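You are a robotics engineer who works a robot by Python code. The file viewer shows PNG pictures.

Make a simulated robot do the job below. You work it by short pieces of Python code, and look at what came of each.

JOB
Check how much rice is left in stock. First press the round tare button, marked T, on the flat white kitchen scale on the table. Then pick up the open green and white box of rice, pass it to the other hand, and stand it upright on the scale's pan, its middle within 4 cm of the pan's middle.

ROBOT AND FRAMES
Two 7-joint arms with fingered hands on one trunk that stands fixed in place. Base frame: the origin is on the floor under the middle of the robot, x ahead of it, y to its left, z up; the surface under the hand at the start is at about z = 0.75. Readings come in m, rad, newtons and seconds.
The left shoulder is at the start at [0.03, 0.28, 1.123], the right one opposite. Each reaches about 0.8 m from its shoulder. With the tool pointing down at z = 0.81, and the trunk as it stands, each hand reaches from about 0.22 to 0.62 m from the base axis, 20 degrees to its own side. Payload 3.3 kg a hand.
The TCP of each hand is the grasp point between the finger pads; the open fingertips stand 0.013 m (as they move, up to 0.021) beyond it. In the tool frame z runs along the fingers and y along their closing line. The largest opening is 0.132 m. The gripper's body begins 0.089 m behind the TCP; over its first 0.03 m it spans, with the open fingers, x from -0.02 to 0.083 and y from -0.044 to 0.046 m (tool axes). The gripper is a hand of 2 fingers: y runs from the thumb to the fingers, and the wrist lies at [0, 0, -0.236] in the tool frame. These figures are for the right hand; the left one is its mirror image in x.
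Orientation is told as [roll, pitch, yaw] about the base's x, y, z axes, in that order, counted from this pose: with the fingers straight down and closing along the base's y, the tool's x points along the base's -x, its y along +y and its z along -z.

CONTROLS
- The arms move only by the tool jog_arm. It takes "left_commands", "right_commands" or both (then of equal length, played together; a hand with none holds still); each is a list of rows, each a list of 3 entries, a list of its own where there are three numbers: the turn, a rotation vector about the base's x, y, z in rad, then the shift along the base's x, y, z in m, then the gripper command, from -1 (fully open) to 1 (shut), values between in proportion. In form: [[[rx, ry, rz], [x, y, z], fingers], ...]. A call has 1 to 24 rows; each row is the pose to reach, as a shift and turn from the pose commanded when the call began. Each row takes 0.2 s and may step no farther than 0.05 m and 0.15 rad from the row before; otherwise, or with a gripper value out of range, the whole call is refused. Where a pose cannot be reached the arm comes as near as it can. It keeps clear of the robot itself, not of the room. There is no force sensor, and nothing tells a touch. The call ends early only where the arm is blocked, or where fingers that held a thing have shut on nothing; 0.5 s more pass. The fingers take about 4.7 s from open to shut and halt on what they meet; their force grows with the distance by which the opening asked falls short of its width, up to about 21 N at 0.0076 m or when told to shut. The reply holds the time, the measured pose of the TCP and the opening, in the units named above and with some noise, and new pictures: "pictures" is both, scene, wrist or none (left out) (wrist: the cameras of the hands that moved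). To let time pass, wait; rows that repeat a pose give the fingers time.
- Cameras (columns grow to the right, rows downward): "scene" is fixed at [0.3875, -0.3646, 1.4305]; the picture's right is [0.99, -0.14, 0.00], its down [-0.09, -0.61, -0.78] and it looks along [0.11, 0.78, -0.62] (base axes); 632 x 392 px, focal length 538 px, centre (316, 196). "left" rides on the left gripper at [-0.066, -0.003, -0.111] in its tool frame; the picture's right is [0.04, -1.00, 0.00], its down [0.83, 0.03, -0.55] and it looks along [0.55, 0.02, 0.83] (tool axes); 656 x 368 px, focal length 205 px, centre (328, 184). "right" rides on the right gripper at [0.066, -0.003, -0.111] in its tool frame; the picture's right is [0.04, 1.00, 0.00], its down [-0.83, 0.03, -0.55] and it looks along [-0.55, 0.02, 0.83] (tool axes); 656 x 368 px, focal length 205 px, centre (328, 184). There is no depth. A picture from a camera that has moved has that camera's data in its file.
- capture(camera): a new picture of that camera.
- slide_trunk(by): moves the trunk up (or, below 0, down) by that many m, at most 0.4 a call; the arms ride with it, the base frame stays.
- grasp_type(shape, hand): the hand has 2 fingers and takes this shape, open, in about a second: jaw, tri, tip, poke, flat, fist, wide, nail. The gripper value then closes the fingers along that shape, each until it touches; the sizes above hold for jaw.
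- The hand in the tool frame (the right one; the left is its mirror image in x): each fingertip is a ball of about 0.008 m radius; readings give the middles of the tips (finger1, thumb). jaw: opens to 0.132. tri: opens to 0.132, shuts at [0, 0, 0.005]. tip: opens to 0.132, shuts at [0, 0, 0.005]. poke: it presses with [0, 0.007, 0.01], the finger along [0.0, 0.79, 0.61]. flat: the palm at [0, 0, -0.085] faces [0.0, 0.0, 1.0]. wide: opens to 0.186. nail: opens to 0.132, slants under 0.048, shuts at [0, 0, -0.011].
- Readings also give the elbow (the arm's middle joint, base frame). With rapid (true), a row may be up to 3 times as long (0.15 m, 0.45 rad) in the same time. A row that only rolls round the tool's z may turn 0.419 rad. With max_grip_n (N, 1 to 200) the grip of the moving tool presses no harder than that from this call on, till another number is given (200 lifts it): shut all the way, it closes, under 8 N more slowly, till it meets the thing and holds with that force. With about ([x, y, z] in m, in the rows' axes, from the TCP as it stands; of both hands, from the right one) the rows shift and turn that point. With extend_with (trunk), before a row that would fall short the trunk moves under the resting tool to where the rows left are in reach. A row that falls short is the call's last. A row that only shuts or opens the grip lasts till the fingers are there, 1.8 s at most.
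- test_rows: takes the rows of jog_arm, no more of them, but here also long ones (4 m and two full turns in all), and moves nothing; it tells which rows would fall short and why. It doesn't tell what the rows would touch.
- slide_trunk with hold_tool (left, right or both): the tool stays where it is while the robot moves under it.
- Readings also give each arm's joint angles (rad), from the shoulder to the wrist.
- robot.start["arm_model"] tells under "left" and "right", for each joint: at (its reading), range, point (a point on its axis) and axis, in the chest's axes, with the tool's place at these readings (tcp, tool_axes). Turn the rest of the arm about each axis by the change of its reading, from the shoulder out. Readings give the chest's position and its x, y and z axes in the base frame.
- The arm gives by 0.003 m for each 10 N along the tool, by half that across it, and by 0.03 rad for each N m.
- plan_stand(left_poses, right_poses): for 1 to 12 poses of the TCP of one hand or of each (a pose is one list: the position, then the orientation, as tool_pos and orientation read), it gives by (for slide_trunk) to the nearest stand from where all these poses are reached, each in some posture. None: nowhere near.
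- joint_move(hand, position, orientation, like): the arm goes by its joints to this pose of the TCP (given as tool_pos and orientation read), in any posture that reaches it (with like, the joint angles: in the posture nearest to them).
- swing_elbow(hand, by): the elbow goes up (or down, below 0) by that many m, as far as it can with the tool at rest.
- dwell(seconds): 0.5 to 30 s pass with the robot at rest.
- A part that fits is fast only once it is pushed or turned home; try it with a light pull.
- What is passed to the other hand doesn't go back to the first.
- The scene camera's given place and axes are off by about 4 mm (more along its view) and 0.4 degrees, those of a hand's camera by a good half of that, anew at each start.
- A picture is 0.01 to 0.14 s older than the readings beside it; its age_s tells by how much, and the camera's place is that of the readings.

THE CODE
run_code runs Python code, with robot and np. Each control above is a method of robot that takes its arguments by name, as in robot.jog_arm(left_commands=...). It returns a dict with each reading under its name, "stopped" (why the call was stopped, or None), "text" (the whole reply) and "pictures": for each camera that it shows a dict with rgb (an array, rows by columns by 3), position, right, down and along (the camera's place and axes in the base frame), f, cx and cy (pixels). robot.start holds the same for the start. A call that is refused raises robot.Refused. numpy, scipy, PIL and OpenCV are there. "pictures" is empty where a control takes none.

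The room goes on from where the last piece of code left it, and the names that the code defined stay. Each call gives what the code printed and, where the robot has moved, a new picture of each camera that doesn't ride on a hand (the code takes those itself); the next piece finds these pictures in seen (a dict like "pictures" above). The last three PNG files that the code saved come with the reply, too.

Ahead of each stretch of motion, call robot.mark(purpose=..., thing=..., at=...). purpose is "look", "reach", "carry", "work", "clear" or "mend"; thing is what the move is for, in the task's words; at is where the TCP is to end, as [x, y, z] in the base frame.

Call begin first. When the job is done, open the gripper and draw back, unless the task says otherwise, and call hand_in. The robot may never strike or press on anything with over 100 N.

Request:
begin()

```text
The code runs in /workdir/runs/start0.
time: 0.0
left_tool_pos: [0.3783, 0.3354, 1.0836]
left_orientation: [-0.001, 0.0, -0.002]
left_gripper_width: 0.1318
left_shape: jaw
left_fingertips: [[-0.0004, 0.074, 0.0049], [-0.0002, -0.0748, 0.0048]]
left_joint angles: [2.738, 0.469, -2.417, 1.576, -1.463, 0.927, -2.417]
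left_elbow: [0.1674, 0.3943, 1.3568]
right_tool_pos: [0.3469, 0.0058, 0.9928]
right_orientation: [-0.002, 0.002, 0.001]
right_gripper_width: 0.132
right_shape: jaw
right_fingertips: [[0.0003, 0.0748, 0.0054], [0.0008, -0.0745, 0.0046]]
right_joint angles: [2.257, -0.211, -1.702, 1.332, -1.461, 0.663, 1.539]
right_elbow: [0.257, -0.1921, 1.286]
trunk travel left (down, up): [-0.405, 0.356]
chest position: [0.0141, 0.0014, 1.124]
chest axes: [[0.9986, -0.0001, -0.0533], [0.0, 1.0, -0.0016], [0.0533, 0.0016, 0.9986]]
at 0 s; pictures: scene
```

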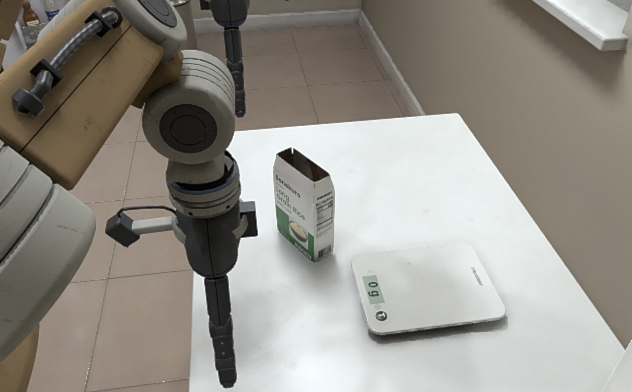

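```python
from PIL import Image
import json
print(robot.start.keys())
print(robot.start['arm_model'])
P={}
for c in ['scene','left','right']:
    r=robot.capture(camera=c)
    p=r['pictures'][c]; P[c]=p
    print(c,{k:v for k,v in p.items() if k!='rgb'})
    im=Image.fromarray(p['rgb']); im=im.resize((im.width*2,im.height*2),Image.LANCZOS); im.save(c+'.png')
```

```text
dict_keys(['stopped', 'text', 'time', 'left_tool_pos', 'left_orientation', 'left_gripper_width', 'left_shape', 'left_fingertips', 'left_joint angles', 'left_elbow', 'right_tool_pos', 'right_orientation', 'right_gripper_width', 'right_shape', 'right_fingertips', 'right_joint angles', 'right_elbow', 'trunk travel left (down, up)', 'chest position', 'chest axes', 'pictures', 'arm_model'])
{'left': {'at': [2.7379, 0.46967, -2.41693, 1.57673, -1.46259, 0.92712, -2.41763], 'range': [[-1.15192, 2.96706], [-0.40143, 2.56563], [-2.56563, 2.56563], [0.03491, 2.51327], [-1.46608, 1.46608], [-2.00713, 2.00713], [-3.00197, 3.00197]], 'point': [[0.0159, 0.2124, 0.0011], [0.0159, 0.2785, 0.0012], [0.0462, 0.3179, 0.073], [0.1399, 0.3932, 0.2401], [0.3091, 0.2883, 0.2592], [0.3489, 0.3308, 0.219], [0.352, 0.3309, 0.1641]], 'axis': [[0.0001, -1.0, -0.0016], [-0.921, -0.0007, 0.3895], [-0.3473, -0.4513, -0.822], [0.4785, 0.6686, -0.5693], [-0.352, -0.4479, -0.8219], [-0.7481, 0.6623, -0.0405], [-0.056, -0.0022, 0.9984]], 'slides': [False, False, False, False, False, False, False], 'tcp': [0.3622, 0.3313, -0.0169], 'tool_axes': [[-0.9984, 0.0, -0.056], [-0.0001, 1.0, 0.0022], [0.056, 0.0022, -0.9984]]}, 'right': {'at': [2.25636, -0.21101, -1.70222, 1.33238, -1.46154, 0.6641, 1.53886], 'range': [[-1.15192, 2.96706], [-0.40143, 2.56563], [-2.56563, 2.56563], [0.03491, 2.51327], [-1.46608, 1.46608], [-2.00713, 2.00713], [-3.00197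, 3.00197]], 'point': [[0.0159, -0.2159, 0.0005], [0.0159, -0.282, 0.0004], [0.0819, -0.2638, 0.0547], [0.2335, -0.1938, 0.175], [0.2752, 0.0018, 0.1781], [0.3219, 0.0005, 0.1249], [0.3249, 0.0007, 0.07]], 'axis': [[0.0001, -1.0, -0.0016], [0.6359, 0.0013, -0.7718], [0.7546, 0.2086, 0.6221], [-0.6516, 0.1268, 0.7479], [0.7515, -0.0263, 0.6592], [0.0317, 0.9995, 0.0038], [0.0558, 0.002, -0.9984]], 'slides': [False, False, False, False, False, False, False], 'tcp': [0.3351, 0.001, -0.111], 'tool_axes': [[-0.9984, -0.0002, -0.0558], [-0.0003, 1.0, 0.002], [0.0558, 0.002, -0.9984]]}}
scene {'position': array([ 0.3875, -0.3646,  1.4305]), 'right': array([ 0.9901, -0.1403,  0.    ]), 'down': array([-0.0872, -0.615 , -0.7837]), 'along': array([ 0.11  ,  0.7759, -0.6212]), 'f': 538.5, 'cx': 316.0, 'cy': 196.0, 'age_s': 0.109}
left {'position': array([0.4471, 0.3304, 1.1956]), 'right': array([-4.010e-02, -9.992e-01,  6.000e-04]), 'down': array([-0.8329,  0.0337,  0.5524]), 'along': array([-0.552 ,  0.0216, -0.8336]), 'f': 205.4, 'cx': 328.0, 'cy': 184.0, 'age_s': 0.102}
right {'position': array([0.2812, 0.0019, 1.1047]), 'right': array([-0.0404,  0.9992, -0.0025]), 'down': array([0.8336, 0.0351, 0.5512]), 'along': array([ 0.5508,  0.0203, -0.8344]), 'f': 205.4, 'cx': 328.0, 'cy': 184.0, 'age_s': 0.108}
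at 0 s; pictures: scene.png, left.png, right.png
```

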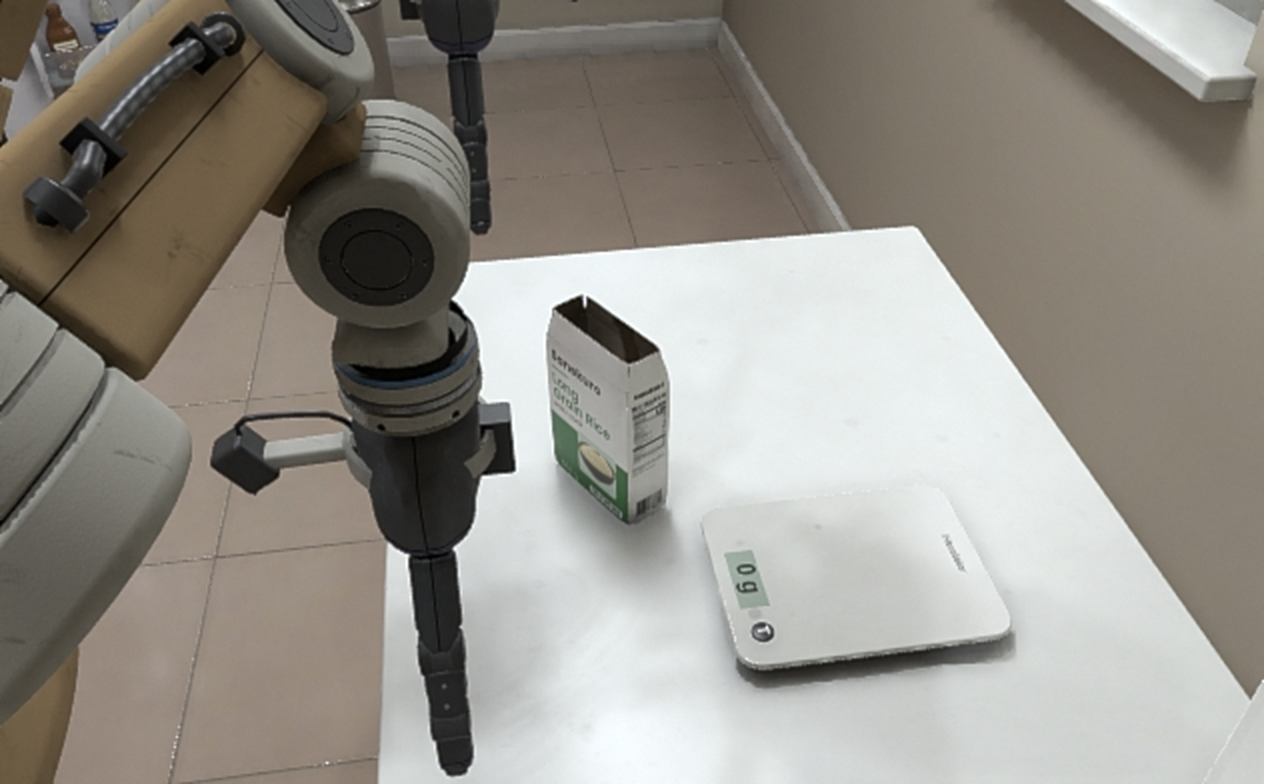

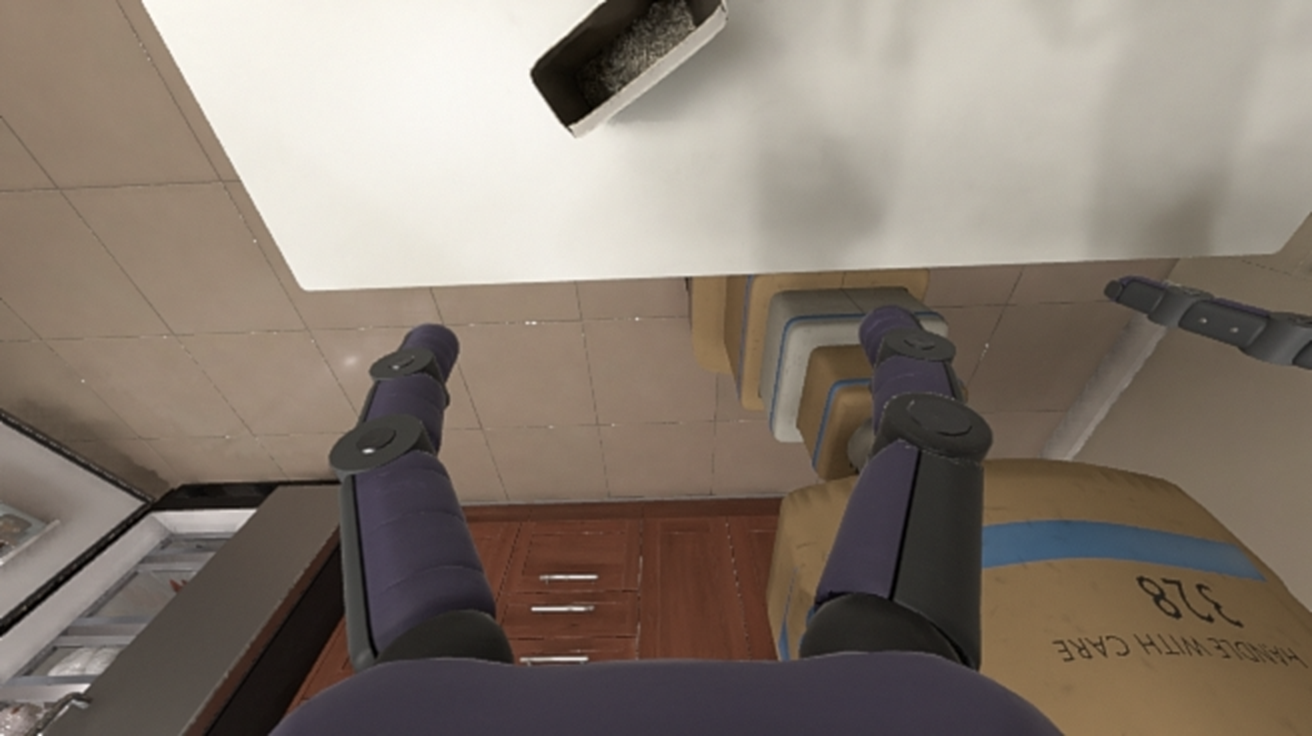

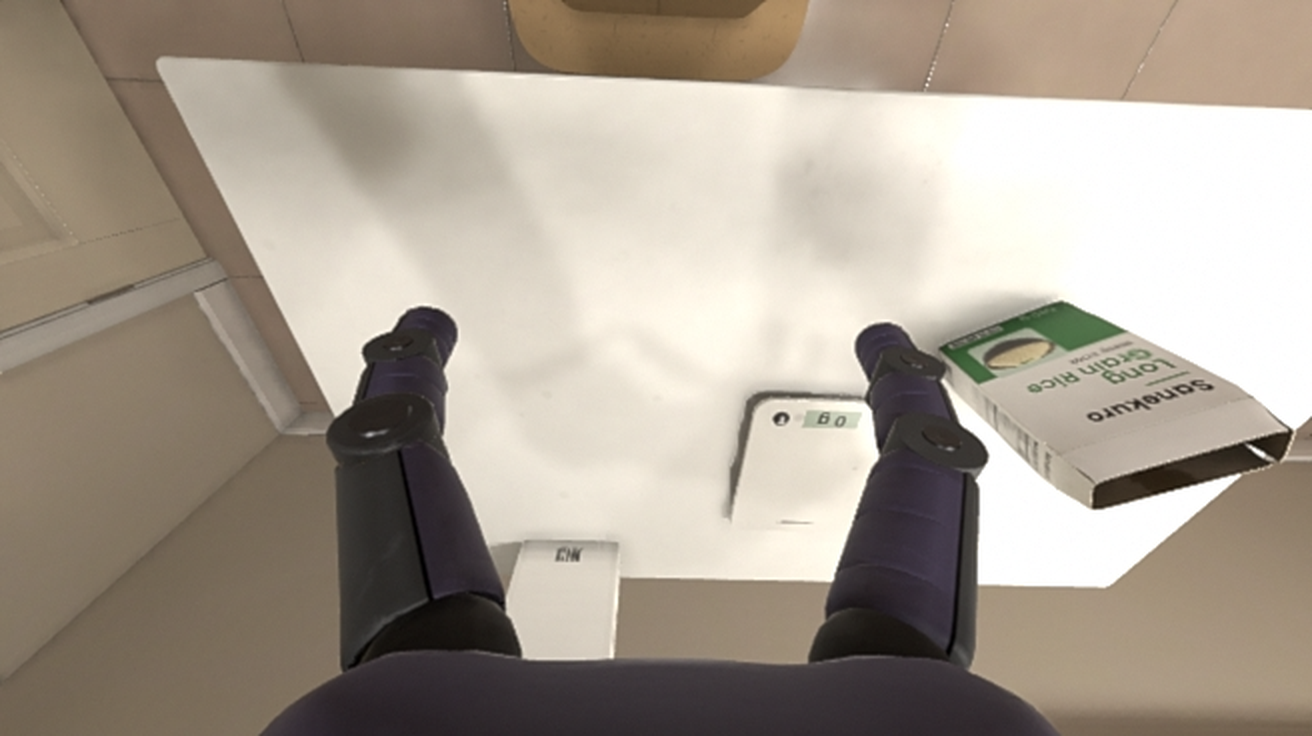

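```python
from PIL import ImageDraw
def crop(p,x0,y0,x1,y1,s,name,grid=10):
    im=Image.fromarray(p['rgb']).crop((x0,y0,x1,y1)).resize(((x1-x0)*s,(y1-y0)*s),Image.BICUBIC)
    d=ImageDraw.Draw(im)
    if grid:
      for x in range((x0//grid+1)*grid,x1,grid):
        d.line([((x-x0)*s,0),((x-x0)*s,8)],fill='red'); d.text(((x-x0)*s+2,8),str(x),fill='red')
        for y in range((y0//grid+1)*grid,y1,grid):
            d.ellipse([(x-x0)*s-1,(y-y0)*s-1,(x-x0)*s+1,(y-y0)*s+1],fill='red')
      for y in range((y0//grid+1)*grid,y1,grid):
        d.text((2,(y-y0)*s-5),str(y),fill='red')
    im.save(name)
def ray(p,u,v):
    d=p['along']+p['right']*(u-p['cx'])/p['f']+p['down']*(v-p['cy'])/p['f']
    return np.array(p['position']),d/np.linalg.norm(d)
def onz(p,u,v,z):
    o,d=ray(p,u,v); return o+d*(z-o[2])/d[2]
def proj(p,X):
    d=np.array(X)-p['position']; z=d@p['along']
    return np.array([p['cx']+p['f']*(d@p['right'])/z,p['cy']+p['f']*(d@p['down'])/z])
def tri(*obs):
    A=np.zeros((3,3));b=np.zeros(3)
    for p,u,v in obs:
        o,d=ray(p,u,v);M=np.eye(3)-np.outer(d,d);A+=M;b+=M@o
    X=np.linalg.solve(A,b)
    return X,[np.round(proj(p,X)-[u,v],1) for p,u,v in obs]
crop(P['scene'],255,135,355,275,8,'a.png')
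crop(P['scene'],340,230,520,350,7,'b.png')
crop(P['right'],355,140,656,275,5,'c.png')
```

```text
at 0 s; pictures: a.png, b.png, c.png
```

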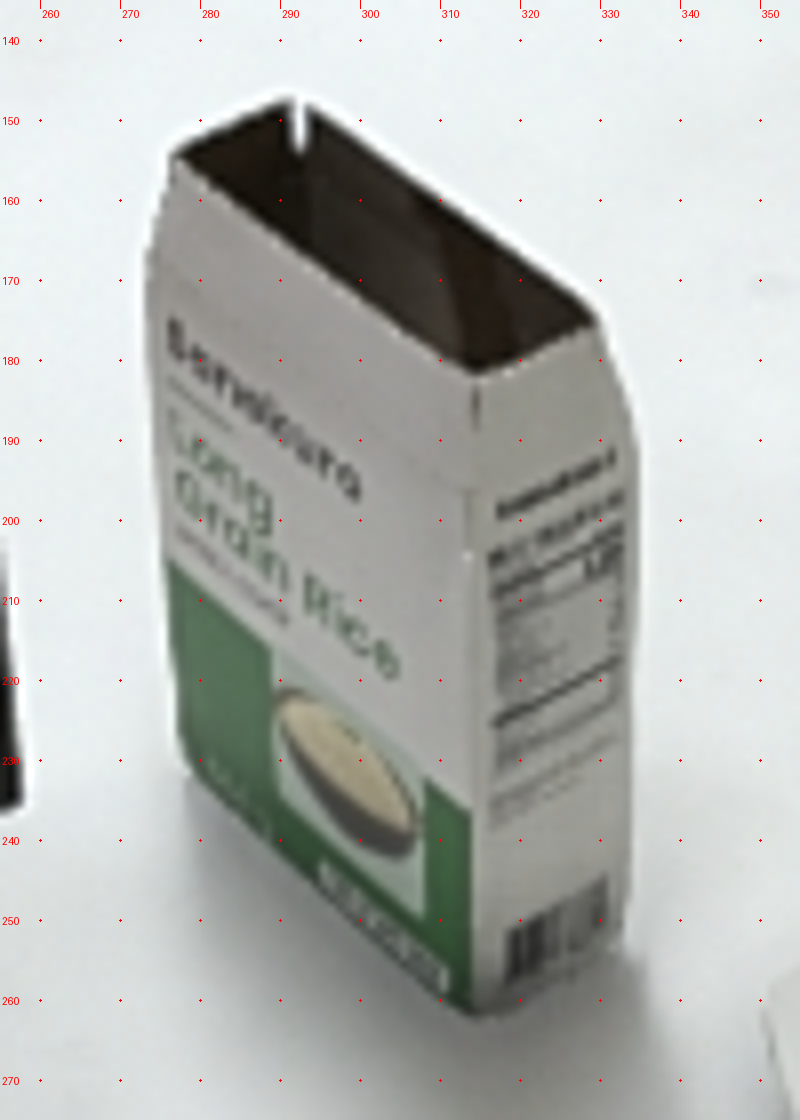

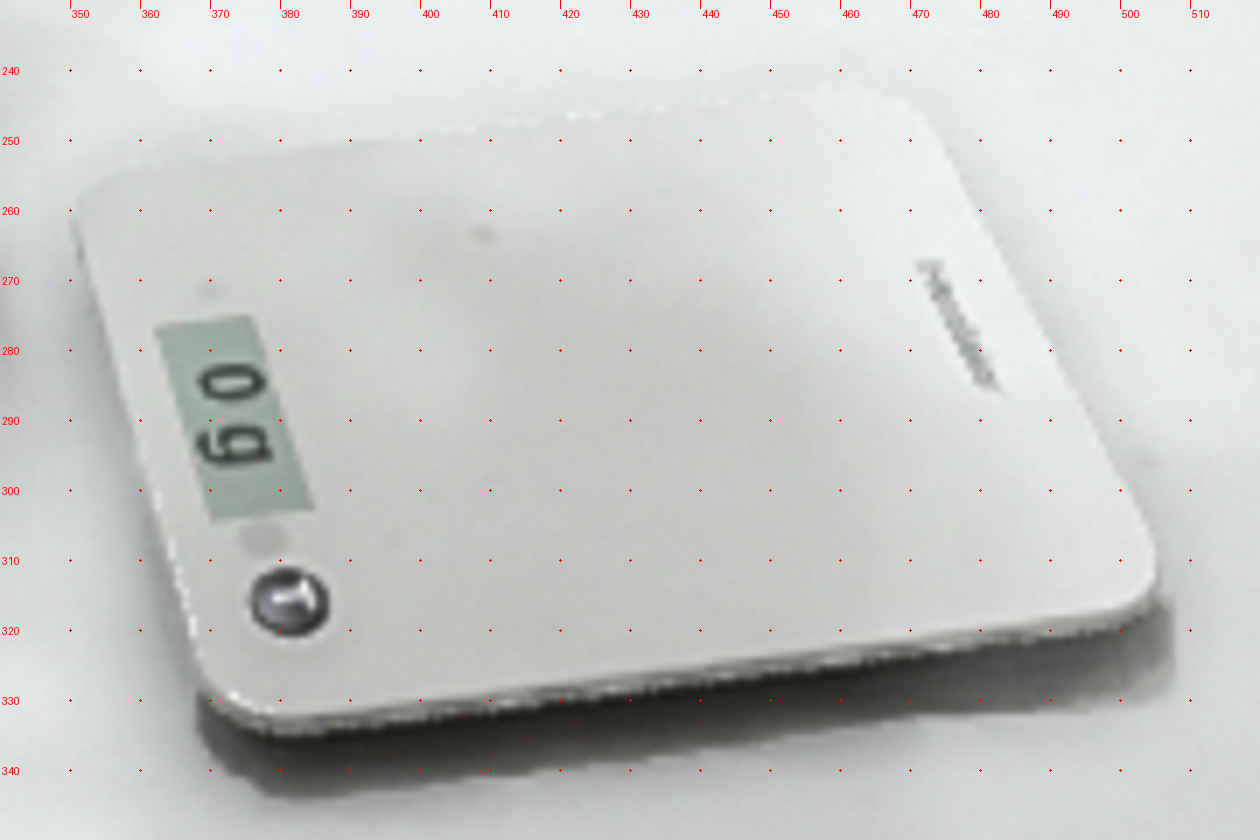

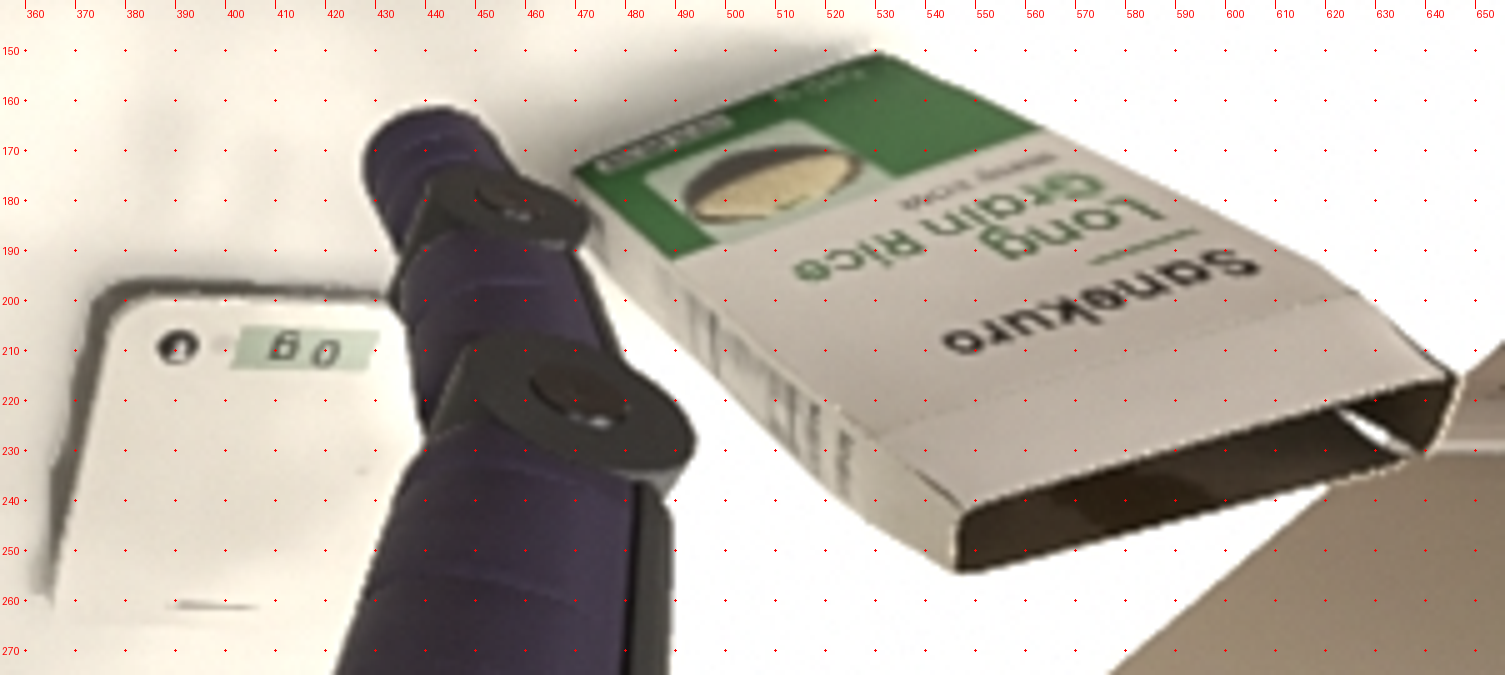

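```python
S,R,L=P['scene'],P['right'],P['left']
np.set_printoptions(precision=4,suppress=True)
print('button',tri((S,381.4,316),(R,390.6,209.3)))
print('disp',tri((S,362,276.7),(R,430.7,206)))
print('disp',tri((S,376,275),(R,428.6,214)))
print('disp',tri((S,385,302.8),(R,401,213.6)))
print('disp',tri((S,370.2,304.5),(R,403,205)))
print('box bottom near',tri((S,314.3,262.3),(R,469,174)))
print('box bottom far',tri((S,277.7,231),(R,531,150.3)))
print('green top near',tri((S,314,236.3),(R,489,192)))
print('green top far',tri((S,275.6,205),(R,563.5,165.6)))
print('fold near',tri((S,313.7,196.5),(R,529,226.5)))
print('fold far',tri((S,273,168),(R,626,198)))
print('top near',tri((S,314.5,182),(R,547,242)))
print('top far',tri((S,276.3,154),(R,646,215),(L,288,68)))
print('top back near',tri((S,329.7,175),(R,546.5,254.5)))
print('top back far',tri((S,292.3,147.3),(R,639,231),(L,265.5,36)))
for n,u,v in [('a',348,255),('b',467,241),('c',510,315.5),('d',371,333.5)]:
    print(n,onz(S,u,v,0.77))
print(onz(S,333.3,254,0.75),onz(S,314.3,262.3,0.75),onz(S,277.7,231,0.75))
print('table corner',tri((S,458,113),(R,554,293.5)))
print(onz(L,151,145,0.75),onz(R,78,28,0.75),onz(L,640,126.5,0.75),tri((R,78,28),(L,640,126.5)))
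print('white thing',onz(R,262,270,.75),onz(R,310,271,.75))
crop(L,255,0,375,80,10,'a.png')
```

```text
button (array([0.5603, 0.1462, 0.7733]), [array([-0.4,  1.5]), array([0.8, 0.8])])
disp (array([0.5473, 0.228 , 0.7745]), [array([-0.3,  1.9]), array([1.3, 1. ])])
disp (array([0.5724, 0.2327, 0.7705]), [array([-0.2,  1.6]), array([1.1, 0.8])])
disp (array([0.5724, 0.1717, 0.772 ]), [array([-0.3,  1.5]), array([0.9, 0.8])])
disp (array([0.548 , 0.17  , 0.7734]), [array([-0.5,  1.8]), array([1.1, 1. ])])
box bottom near (array([0.4766, 0.2881, 0.7582]), [array([-0.2,  1.6]), array([1.3, 0.8])])
box bottom far (array([0.4212, 0.3778, 0.7592]), [array([0.1, 1. ]), array([1.2, 0.4])])
green top near (array([0.4767, 0.2887, 0.8185]), [array([0. , 1.8]), array([1.9, 0.9])])
green top far (array([0.4208, 0.3817, 0.8178]), [array([0.3, 1.2]), array([2. , 0.4])])
fold near (array([0.4778, 0.2935, 0.8989]), [array([0.4, 2. ]), array([3. , 1.1])])
fold far (array([0.4204, 0.3781, 0.9021]), [array([0.5, 1. ]), array([2.6, 0.2])])
top near (array([0.4799, 0.2977, 0.9243]), [array([0.6, 2. ]), array([3.4, 1.2])])
top far (array([0.4279, 0.3776, 0.9277]), [array([1. , 2.2]), array([3.7, 2. ]), array([-0.7,  1.9])])
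top back near (array([0.5068, 0.3158, 0.9223]), [array([0.6, 1.8]), array([3. , 1.1])])
top back far (array([0.4572, 0.3982, 0.9249]), [array([1.3, 2.2]), array([2.5, 2.5]), array([-0.8,  3.7])])
a [0.5363 0.2895 0.77  ]
b [0.7533 0.2944 0.77  ]
c [0.7591 0.1246 0.77  ]
d [0.5394 0.1216 0.77  ]
[0.5152 0.3155 0.75  ] [0.4787 0.2997 0.75  ] [0.4218 0.3906 0.75  ]
table corner (array([0.9084, 0.7582, 0.75  ]), [array([0.8, 2.3]), array([2.7, 1.2])])
[0.2766 0.7462 0.75  ] [ 0.2718 -0.345   0.75  ] [ 0.2757 -0.3491  0.75  ] (array([ 0.2735, -0.3493,  0.748 ]), [array([-0.9,  1.5]), array([-1.9,  0.7])])
white thing [ 0.8183 -0.1664  0.75  ] [ 0.817 -0.029  0.75 ]
at 0 s; pictures: a.png
```

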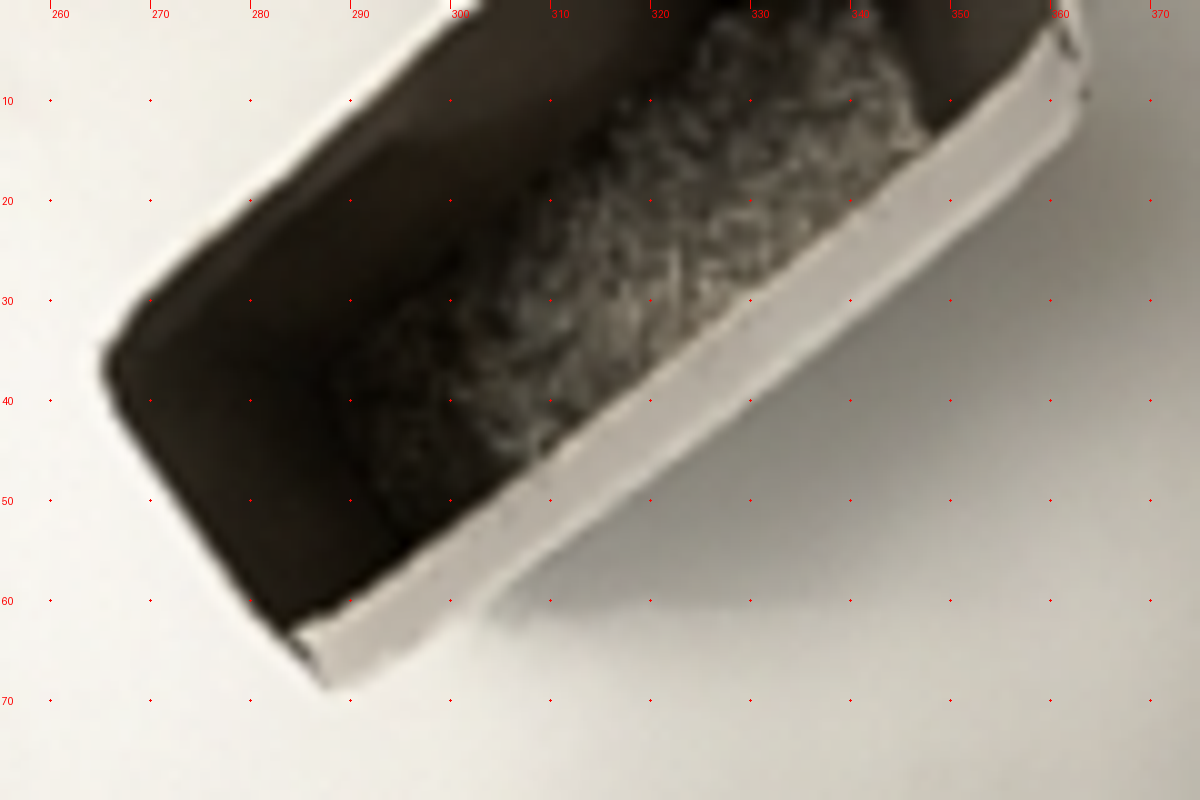

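```python
from scipy.spatial.transform import Rotation as Ro
R0=np.diag([-1.,1,-1])
def rpy2R(o): return Ro.from_euler('xyz',o).as_matrix()@R0
def R2rpy(M): return Ro.from_matrix(M@R0.T).as_euler('xyz')
def toolR(yaw,tilt,roll=0):
    # tool z points toward heading yaw, tilt from straight down
    return Ro.from_euler('z',yaw,degrees=True).as_matrix()@Ro.from_euler('y',-tilt,degrees=True).as_matrix()@R0@Ro.from_euler('z',roll,degrees=True).as_matrix()
def pose(p,M): return [float(x) for x in list(p)+list(R2rpy(M))]
def ps(**k):
    try:
        r=robot.plan_stand(**k); return r['text'] if 'text' in r else r
    except robot.Refused as e: return 'REF '+str(e)
print(toolR(30,80)[:,2])
for yaw in [30,40]:
  for tilt in [60,75,89]:
    for roll in [0,180]:
        print('R place',yaw,tilt,roll,ps(right_poses=[pose([0.64,0.198,0.84],toolR(yaw,tilt,roll))]))
for tilt in [0,20,35,50]:
    print('R press',tilt,ps(right_poses=[pose([0.56,0.146,0.783],toolR(38,tilt))]))
    print('L press',tilt,ps(left_poses=[pose([0.56,0.146,0.783],toolR(0,tilt))]))
for yaw in [-58,122]:
    print('L pick',ps(left_poses=[pose([0.468,0.348,0.87],toolR(yaw,0))]))
```

```text
[ 0.8529  0.4924 -0.1736]
R place 30 60 0 by: None
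R place 30 60 180 by: None
R place 30 75 0 by: None
R place 30 75 180 by: None
R place 30 89 0 by: -0.3
R place 30 89 180 by: -0.3
R place 40 60 0 by: None
R place 40 60 180 by: None
R place 40 75 0 by: -0.3
R place 40 75 180 by: -0.3
R place 40 89 0 by: -0.3
R place 40 89 180 by: -0.3
R press 0 by: None
L press 0 by: -0.2
R press 20 by: None
L press 20 by: -0.2
R press 35 by: None
L press 35 by: 0.0
R press 50 by: -0.2
L press 50 by: 0.0
L pick by: 0.0
L pick by: 0.0
at 0 s; pictures: scene
```

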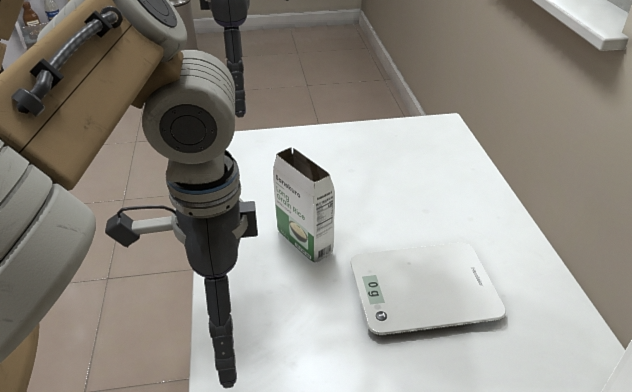

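```python
from scipy.optimize import least_squares
AM=robot.start['arm_model']
def fk(hand,q,cp=None,ca=None):
    m=AM[hand]
    cp=np.array(robot.start['chest position'] if cp is None else cp); ca=np.array(robot.start['chest axes'] if ca is None else ca).T
    Rm=np.eye(3);t=np.zeros(3);pts=[];axs=[]
    for i in range(7):
        p=np.array(m['point'][i]);a=np.array(m['axis'][i]);a=a/np.linalg.norm(a)
        pts.append(Rm@p+t);axs.append(Rm@a)
        Ri=Ro.from_rotvec(a*(q[i]-m['at'][i])).as_matrix()
        t=t+Rm@(p-Ri@p);Rm=Rm@Ri
    tcp=Rm@np.array(m['tcp'])+t;TA=Rm@np.array(m['tool_axes']).T
    return cp+ca@tcp,ca@TA,np.array([cp+ca@p for p in pts]),np.array([ca@a for a in axs])
for h in ['left','right']:
    a=fk(h,robot.start[h+'_joint angles']);print(a[0],a[1])
    a=fk(h,np.zeros(7));print(a[0]);print(a[1]);print(np.c_[a[2],a[3]])
sh=np.array([0.03,-0.28]);u=np.array([0.625,0.487]);u/=np.linalg.norm(u)
for z in [0.86,0.89]:
  for tilt in [70,80,88]:
    print(z,tilt,[(d,ps(right_poses=[pose(list(sh+u*d)+[z],toolR(38,tilt))])[4:]) for d in [0.72,0.74,0.76,0.77,0.78,0.79,0.8,0.81,0.82]])
```

```text
[0.375  0.3327 1.0875] [[-1.     -0.0011  0.0032]
 [-0.0011  1.      0.0012]
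 [-0.0032  0.0012 -1.    ]]
[-0.0095  0.2798  0.3287]
[[ 0.      0.9988 -0.0499]
 [ 1.     -0.0001 -0.0001]
 [-0.0001 -0.0499 -0.9988]]
[[ 0.03    0.2138  1.1239  0.     -1.     -0.    ]
 [ 0.03    0.2799  1.1239  0.9988  0.     -0.0497]
 [ 0.0257  0.2799  1.0367  0.0497  0.      0.9988]
 [ 0.0439  0.2798  0.8316  0.     -1.      0.    ]
 [ 0.0058  0.2799  0.6353  0.9988  0.     -0.0499]
 [ 0.0023  0.2799  0.5646  0.     -1.      0.0001]
 [-0.0005  0.2799  0.5097  0.0499  0.0001  0.9988]]
[0.3432 0.0024 0.9956] [[-1.     -0.0002  0.0043]
 [-0.0002  1.      0.0012]
 [-0.0043  0.0012 -1.    ]]
[-0.0096 -0.2807  0.3287]
[[-0.      0.9988 -0.0498]
 [ 1.      0.      0.0002]
 [ 0.0003 -0.0497 -0.9987]]
[[ 0.03   -0.2145  1.124   0.     -1.     -0.    ]
 [ 0.03   -0.2806  1.124  -0.9988  0.      0.0497]
 [ 0.0256 -0.2806  1.0367 -0.0497  0.0001 -0.9988]
 [ 0.0437 -0.2807  0.8317 -0.0001 -1.     -0.0001]
 [ 0.0057 -0.2806  0.6353 -0.9988  0.0001  0.0497]
 [ 0.0021 -0.2806  0.5646 -0.0001 -1.     -0.0002]
 [-0.0005 -0.2806  0.5097 -0.0498  0.0002 -0.9988]]
0.86 70 [(0.72, '-0.2'), (0.74, '-0.2'), (0.76, '-0.2'), (0.77, '-0.2'), (0.78, 'None'), (0.79, 'None'), (0.8, 'None'), (0.81, 'None'), (0.82, 'None')]
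0.86 80 [(0.72, '-0.3'), (0.74, '-0.3'), (0.76, '-0.3'), (0.77, '-0.3'), (0.78, '-0.3'), (0.79, 'None'), (0.8, 'None'), (0.81, 'None'), (0.82, 'None')]
0.86 88 [(0.72, '-0.3'), (0.74, '-0.3'), (0.76, '-0.3'), (0.77, '-0.3'), (0.78, '-0.3'), (0.79, '-0.3'), (0.8, 'None'), (0.81, 'None'), (0.82, 'None')]
0.89 70 [(0.72, '-0.2'), (0.74, '-0.2'), (0.76, '-0.2'), (0.77, 'None'), (0.78, 'None'), (0.79, 'None'), (0.8, 'None'), (0.81, 'None'), (0.82, 'None')]
0.89 80 [(0.72, '-0.2'), (0.74, '-0.2'), (0.76, '-0.2'), (0.77, '-0.2'), (0.78, '-0.2'), (0.79, 'None'), (0.8, 'None'), (0.81, 'None'), (0.82, 'None')]
0.89 88 [(0.72, '-0.3'), (0.74, '-0.3'), (0.76, '-0.3'), (0.77, '-0.3'), (0.78, '-0.3'), (0.79, '-0.3'), (0.8, 'None'), (0.81, 'None'), (0.82, 'None')]
at 0 s; pictures: scene
```

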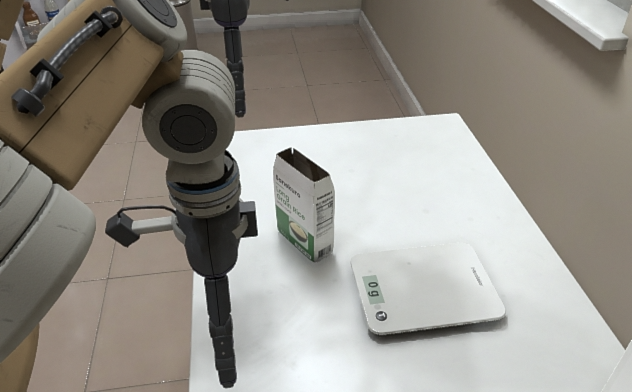

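```python
def adj(p,d):
    q=dict(p);M=Ro.from_rotvec(d[3:]).as_matrix()
    q['position']=np.array(p['position'])+d[:3]
    for k in ['right','down','along']: q[k]=M@p[k]
    return q
def boxpt(b,a,n,h):
    # a: +1 near end (toward robot's right), n: +1 printed face toward the robot
    cx,cy,th,W,T,z0=b[:6]
    ua=np.array([np.cos(th),np.sin(th),0]);un=np.array([np.sin(th),-np.cos(th),0])
    return np.array([cx,cy,z0+h])+ua*a+un*n
def model(x):
    cx,cy,th,W,T,z0,hg,hf,ht,ia,inn=x[:11];b=x
    w,t=W/2,T/2
    return {'bn':boxpt(b,w,t,0),'bf':boxpt(b,-w,t,0),'bb':boxpt(b,w,-t,0),'gn':boxpt(b,w,t,hg),'gf':boxpt(b,-w,t,hg),
     'fn':boxpt(b,w,t,hf),'ff':boxpt(b,-w,t,hf),'fb':boxpt(b,w,-t,hf),'tn':boxpt(b,w-ia,t-inn,ht),'tf':boxpt(b,-w+ia,t-inn,ht),'tbn':boxpt(b,w-ia,-t+inn,ht),'tbf':boxpt(b,-w+ia,-t+inn,ht),
     'but':x[11:14],'c1':np.r_[x[14:16],z0],'c2':np.r_[x[16:18],z0],'d1':np.r_[x[18:20],x[22]],'d3':np.r_[x[20:22],x[22]]}
OBS=[(0,'bn',314.3,262.3),(1,'bn',469,174),(0,'bf',277.7,231),(1,'bf',531,150.3),(0,'bb',333.3,254),(0,'gn',314,236.3),(1,'gn',489,192),(0,'gf',275.6,205),(1,'gf',563.5,165.6),
(0,'fn',313.7,196.5),(1,'fn',529,226.5),(0,'ff',273,168),(1,'ff',626,198),(0,'fb',335,190),(2,'ff',288,69),(2,'fn',363.5,11),(0,'tn',314.5,182),(1,'tn',547,242),(2,'tn',360.5,2),(0,'tf',276.3,154),(1,'tf',646,215),(2,'tf',283.5,63.5),
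(0,'tbn',329.7,175),(1,'tbn',546.5,254.5),(0,'tbf',292.3,147.3),(1,'tbf',639,231),(2,'tbf',264.5,36),(0,'but',381.4,316),(1,'but',390.6,209.3),(0,'c1',458,113),(1,'c1',554,293.5),(1,'c2',78,28),(2,'c2',640,126.5),
(0,'d1',362,276.7),(1,'d1',430.7,206),(0,'d3',385,302.8),(1,'d3',401,213.6)]
def res(x):
    m=model(x);cams=[adj(c,x[23+6*i:29+6*i]) for i,c in enumerate([S,R,L])]
    r=[(proj(cams[c],m[k])-[u,v])/0.6 for c,k,u,v in OBS]
    sig=np.r_[[.004]*3,[.007]*3,[.0025]*3,[.005]*3,[.0025]*3,[.005]*3]
    return np.r_[np.concatenate(r),x[23:]/sig,(x[5]-.75)/.004]
x0=np.r_[.468,.348,-1.01,.107,.043,.75,.06,.145,.17,.005,.005,.56,.146,.773,.908,.758,.273,-.349,.547,.228,.572,.172,.772,np.zeros(18)]
sol=least_squares(res,x0,loss='soft_l1');X=sol.x
print(X[:11],np.degrees(X[2]));print(X[11:23]);print(X[23:].reshape(3,6));print(np.round(res(X)[:2*len(OBS)]*.6,1))
print('sd',np.sqrt(np.diag(np.linalg.inv(sol.jac.T@sol.jac)))[:14])
S2=adj(S,X[23:29]);L2=adj(L,X[35:41])
C=np.array([onz(S2,u,v,X[22]) for u,v in [(348,255),(467,241),(510,315.5),(371,333.5)]]);print(C,C.mean(0))
for h in [0.02,0.04,0.06,0.08,0.1]: print(h,proj(L2,boxpt(X,-X[3]/2,-X[4]/2,h)),proj(L2,boxpt(X,X[3]/2,X[4]/2,h)))
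print(robot.test_rows(left_commands=[[[0,-0.6,0],[0.18,-0.19,-0.3],-1]]))
```

```text
[ 0.4709  0.349  -1.0415  0.1088  0.0433  0.7494  0.0631  0.1468  0.1717
  0.004   0.0061] -59.675321070378935
[ 0.5621  0.1446  0.7704  0.9091  0.7504  0.2731 -0.3466  0.5502  0.228
  0.574   0.1696  0.7699]
[[ 0.0017  0.0002 -0.0042 -0.0014  0.0064 -0.0075]
 [ 0.0006 -0.0012  0.0002  0.0008 -0.0013  0.0001]
 [-0.0013  0.0011  0.0013  0.0032  0.0013 -0.0007]]
[-0.1  1.   0.1 -0.7  0.1 -0.2  0.  -0.6 -0.2 -1.8 -0.2  0.4  0.7 -0.3
  0.4 -0.3 -0.2  0.3 -0.3  1.1 -0.4 -0.2  0.4 -1.4  0.  -0.5 -0.6 -3.
 -0.4  0.2 -0.1 -1.5  0.2  0.4  0.4 -0.1  0.1 -0.1  0.6  0.2 -0.1  0.
 -0.1  0.5  0.4 -0.2 -0.3  0.9 -0.4  0.3 -0.1  0.4  0.6  0.1  0.  -0.
 -0.  -0.  -0.2  0.1 -0.   0.4 -0.1  0.1 -0.1  0.1  0.1  0.4  0.4  0.1
 -0.1 -0.1 -0.1  0.1]
sd [0.0023 0.0026 0.0061 0.0009 0.001  0.0029 0.0012 0.0014 0.0014 0.0004
 0.0005 0.0028 0.0031 0.0039]
[[0.5373 0.2818 0.7699]
 [0.7517 0.2838 0.7699]
 [0.7562 0.1159 0.7699]
 [0.5392 0.1156 0.7699]] [0.6461 0.1993 0.7699]
0.02 [283.8832  38.0894] [352.465   21.4282]
0.04 [281.6403  37.6195] [353.7078  20.0717]
0.06 [279.1606  37.1001] [355.0872  18.5661]
0.08 [276.4045  36.5228] [356.6271  16.8853]
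0.1 [273.3231  35.8773] [358.3572  14.9968]
{'stopped': None, 'text': 'every row is in reach\nleft fingertips at the last pose, as now bent (base frame): [[0.561, 0.218, 0.781], [0.561, 0.069, 0.781]]', 'every row is in reach': '', 'left fingertips at the last pose, as now bent (base frame)': [[0.561, 0.218, 0.781], [0.561, 0.069, 0.781]], 'pictures': {}}
at 0 s; pictures: scene
```

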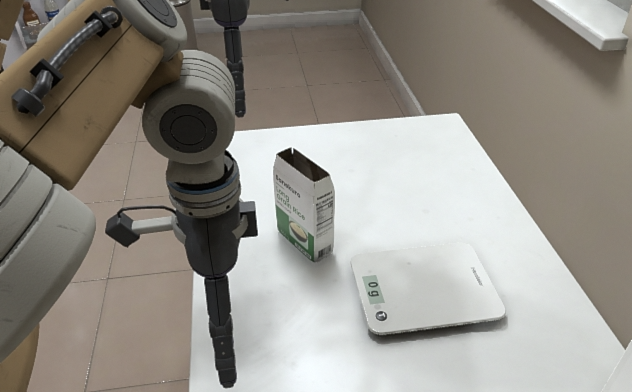

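```python
ST=robot.start
CMD={h:(np.array(ST[h+'_tool_pos']),rpy2R(ST[h+'_orientation'])) for h in ['left','right']}
def rows_from(h,poses,g):
    p0,M0=CMD[h]
    gs=g if hasattr(g,'__len__') else [g]*len(poses)
    return [[[float(v) for v in Ro.from_matrix(M@M0.T).as_rotvec()],[float(v) for v in np.array(p)-p0],float(gg)] for (p,M),gg in zip(poses,gs)]
def Rz(d): return Ro.from_euler('z',d,degrees=True).as_matrix()
BUT=np.array([0.562,0.1446,0.7704]);BOX=np.array([0.4709,0.349,0.7494]);TH=-59.7
ua=np.array([np.cos(np.radians(TH)),np.sin(np.radians(TH)),0])
def test(l=None,r=None):
    k={}
    if l:k['left_commands']=rows_from('left',l,-1)
    if r:k['right_commands']=rows_from('right',r,-1)
    try: print(robot.test_rows(**k)['text'])
    except robot.Refused as e: print('REF',e)
for tilt in [25,30,35]:
  for roll in [-90,0]:
    Mp=toolR(-10,tilt,roll)
    print('--',tilt,roll,Mp@[0,.79,.61])
    test(l=[(BUT+[-.04,.03,.2],toolR(-5,tilt/2,roll/2)),(BUT+[0,0,.06],Mp),(BUT+[0,0,.005],Mp),(BUT+[0,0,.08],Mp),(BOX+[0,0,.21],toolR(TH+180,0)),(BOX+[0,0,.125],toolR(TH+180,0)),([.52,.19,.96],toolR(55,0))])
for hd in [45,55,65]:
  for roll in [0,180]:
    M=toolR(hd,75,roll);p=np.array([.505,.17,.93])
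    print('-- R',hd,roll)
    test(r=[(p-0.1*M[:,2],M),(p,M)])
```

```text
-- 25 -90 [-0.4512  0.0796 -0.8867]
every row is in reach
left fingertips at the last pose, as now bent (base frame): [[0.459, 0.23, 0.957], [0.581, 0.145, 0.957]]
-- 25 0 [ 0.3911  0.7332 -0.5528]
every row is in reach
left fingertips at the last pose, as now bent (base frame): [[0.459, 0.23, 0.957], [0.581, 0.145, 0.957]]
-- 30 -90 [-0.3734  0.0658 -0.9233]
every row is in reach
left fingertips at the last pose, as now bent (base frame): [[0.459, 0.23, 0.957], [0.581, 0.145, 0.957]]
-- 30 0 [ 0.4375  0.725  -0.5283]
every row is in reach
left fingertips at the last pose, as now bent (base frame): [[0.459, 0.23, 0.957], [0.581, 0.145, 0.957]]
-- 35 -90 [-0.2927  0.0516 -0.9528]
every row is in reach
left fingertips at the last pose, as now bent (base frame): [[0.459, 0.23, 0.957], [0.581, 0.145, 0.957]]
-- 35 0 [ 0.4817  0.7172 -0.4997]
every row is in reach
left fingertips at the last pose, as now bent (base frame): [[0.459, 0.23, 0.957], [0.581, 0.145, 0.957]]
-- R 45 0
every row is in reach
right fingertips at the last pose, as now bent (base frame): [[0.454, 0.223, 0.93], [0.559, 0.118, 0.93]]
-- R 45 180
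every row is in reach
right fingertips at the last pose, as now bent (base frame): [[0.559, 0.118, 0.93], [0.455, 0.223, 0.93]]
-- R 55 0
every row is in reach
right fingertips at the last pose, as now bent (base frame): [[0.446, 0.213, 0.93], [0.567, 0.129, 0.93]]
-- R 55 180
every row is in reach
right fingertips at the last pose, as now bent (base frame): [[0.567, 0.128, 0.93], [0.446, 0.214, 0.93]]
-- R 65 0
every row is in reach
right fingertips at the last pose, as now bent (base frame): [[0.438, 0.203, 0.93], [0.573, 0.14, 0.93]]
-- R 65 180
every row is in reach
right fingertips at the last pose, as now bent (base frame): [[0.572, 0.14, 0.93], [0.438, 0.203, 0.93]]
at 0 s; pictures: scene
```

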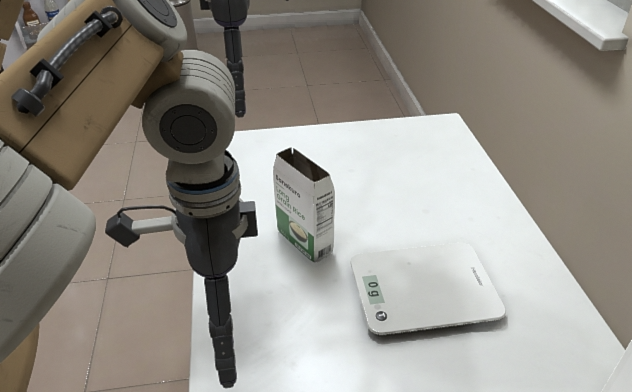

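```python
from scipy.spatial.transform import Slerp
from math import comb
def path(h,ctrl,M1,n,f0=0.,f1=1.,ease=0.8):
    p0,M0=CMD[h];pts=[p0]+[np.array(c,float) for c in ctrl];k=len(pts)-1
    tt=np.linspace(0,1,400);B=sum(comb(k,i)*np.outer(tt**i*(1-tt)**(k-i),pts[i]) for i in range(k+1))
    s=np.r_[0,np.cumsum(np.linalg.norm(np.diff(B,axis=0),axis=1))]+1e-9*tt;s/=s[-1]
    rv=Ro.from_matrix(M1@M0.T).as_rotvec();out=[]
    E=lambda t:(1-ease)*t+ease*(3*t*t-2*t**3)
    for i in range(1,n+1):
        t=i/n;e=E(t);w=E(np.clip((t-f0)/(f1-f0),0,1))
        out.append((np.array([np.interp(e,s,B[:,j]) for j in range(3)]),Ro.from_rotvec(rv*w).as_matrix()@M0))
    return out
def steps(h,poses):
    a=[CMD[h]]+poses
    return max(np.linalg.norm(b[0]-c[0]) for b,c in zip(a,a[1:])),max(Ro.from_matrix(b[1]@c[1].T).magnitude() for b,c in zip(a,a[1:]))
def go(l=None,r=None,gl=-1,gr=-1,**kw):
    global ST
    k={}
    if l:k['left_commands']=rows_from('left',l,gl)
    if r:k['right_commands']=rows_from('right',r,gr)
    ST=robot.jog_arm(**k,**kw)
    if l:CMD['left']=(np.array(l[-1][0]),l[-1][1])
    if r:CMD['right']=(np.array(r[-1][0]),r[-1][1])
    print(ST['text']);print('stopped',ST['stopped'])
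def snap(cs,s=2):
    o={}
    for c in cs:
        p=robot.capture(camera=c)['pictures'][c];o[c]=p
        im=Image.fromarray(p['rgb']);im.resize((im.width*s,im.height*s),Image.LANCZOS).save(c+'.png')
    return o
robot.mark(purpose='reach',thing='tare button',at=[0.556,0.146,0.82])
ST=robot.grasp_type(shape='poke',hand='left');print(ST['text'])
Q=snap(['left'])
Mp=toolR(-10,30,-90)
pl=path('left',[[.53,.15,1.03],[.562,.1446,.822]],Mp,18,0,.95,0.7);print(steps('left',pl));test(l=pl)
```

```text
time: 1.6
left_tool_pos: [0.3786, 0.3357, 1.0832]
left_orientation: [-0.001, 0.002, -0.002]
left_gripper_width: 0.0
left_shape: poke
left_fingertips: [[0.0, 0.012, -0.0283], [0.0006, -0.0014, 0.0032]]
left_joint angles: [2.737, 0.469, -2.419, 1.574, -1.463, 0.927, -2.421]
left_elbow: [0.1674, 0.3943, 1.3568]
right_tool_pos: [0.3472, 0.0056, 0.9928]
right_orientation: [-0.002, 0.002, 0.001]
right_gripper_width: 0.132
right_shape: jaw
right_fingertips: [[0.0003, 0.0748, 0.0054], [0.0008, -0.0745, 0.0046]]
right_joint angles: [2.257, -0.213, -1.703, 1.33, -1.463, 0.667, 1.536]
right_elbow: [0.2582, -0.1902, 1.2876]
trunk travel left (down, up): [-0.405, 0.356]
chest position: [0.0141, 0.0014, 1.124]
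chest axes: [[0.9986, -0.0001, -0.0533], [0.0, 1.0, -0.0016], [0.0533, 0.0016, 0.9986]]
(np.float64(0.029982273358895868), 0.11651268197410523)
every row is in reach
left fingertips at the last pose, as now bent (base frame): [[0.537, 0.147, 0.842], [0.564, 0.142, 0.822]]
at 2 s; pictures: scene, left.png
```

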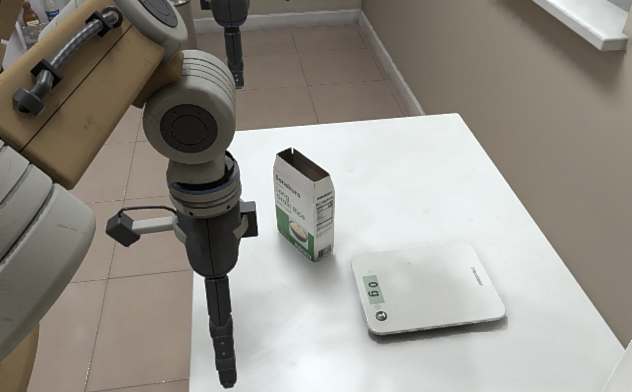

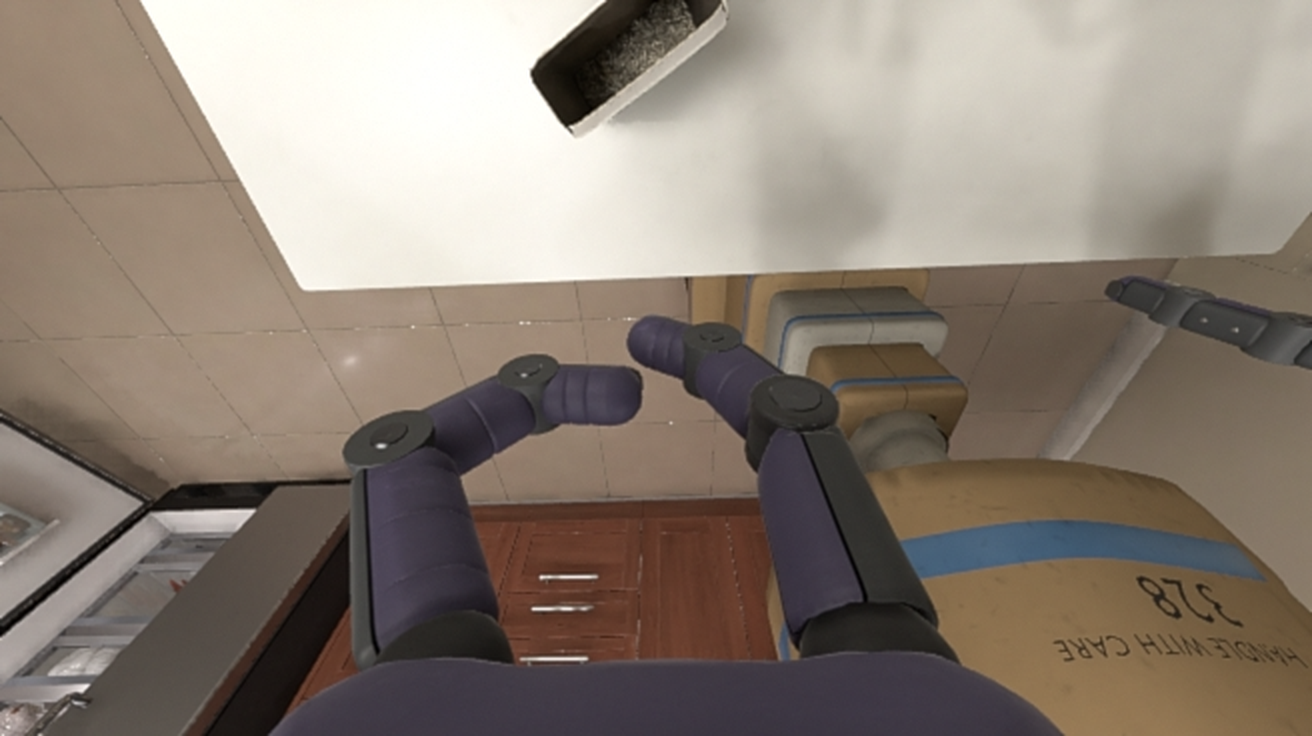

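```python
Mp=toolR(-10,27,-90)
TIP=np.array([0.0,-0.0012,0.0035])
tgt=BUT+[0,0,.008+.035]-Mp@TIP
robot.mark(purpose='reach',thing='tare button',at=[float(v) for v in tgt])
pl=path('left',[[.53,.15,1.03],tgt],Mp,16,0,.95,0.7);print(steps('left',pl))
go(l=pl)
Q1=snap(['left','right','scene'])
print(proj(Q1['left'],BUT))
```

```text
(np.float64(0.03401391690081725), 0.12972926164605708)
time: 6.0
left_tool_pos: [0.5597, 0.1424, 0.817]
left_orientation: [-0.469, 0.002, 1.394]
left_gripper_width: 0.0
left_shape: poke
left_fingertips: [[0.0005, 0.0109, -0.0327], [-0.0007, 0.0009, 0.0041]]
left_joint angles: [1.808, 0.236, -2.033, 1.415, -0.934, -0.159, -0.552]
left_elbow: [0.3176, 0.3235, 1.1625]
right_tool_pos: [0.3472, 0.0055, 0.9928]
right_orientation: [-0.002, 0.002, 0.001]
right_gripper_width: 0.132
right_shape: jaw
right_fingertips: [[0.0003, 0.0748, 0.0054], [0.0008, -0.0745, 0.0046]]
right_joint angles: [2.258, -0.215, -1.702, 1.33, -1.463, 0.667, 1.538]
right_elbow: [0.2582, -0.1902, 1.2876]
left joints allow a turn about the tool's z of: [2.793, -4.014]
trunk travel left (down, up): [-0.405, 0.356]
chest position: [0.0156, 0.0004, 1.1235]
chest axes: [[0.9985, 0.0, -0.054], [0.0, 1.0, -0.0009], [0.054, 0.0009, 0.9985]]
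stopped None
[299.864  141.5303]
at 6 s; pictures: scene, left.png, right.png, scene.png
```

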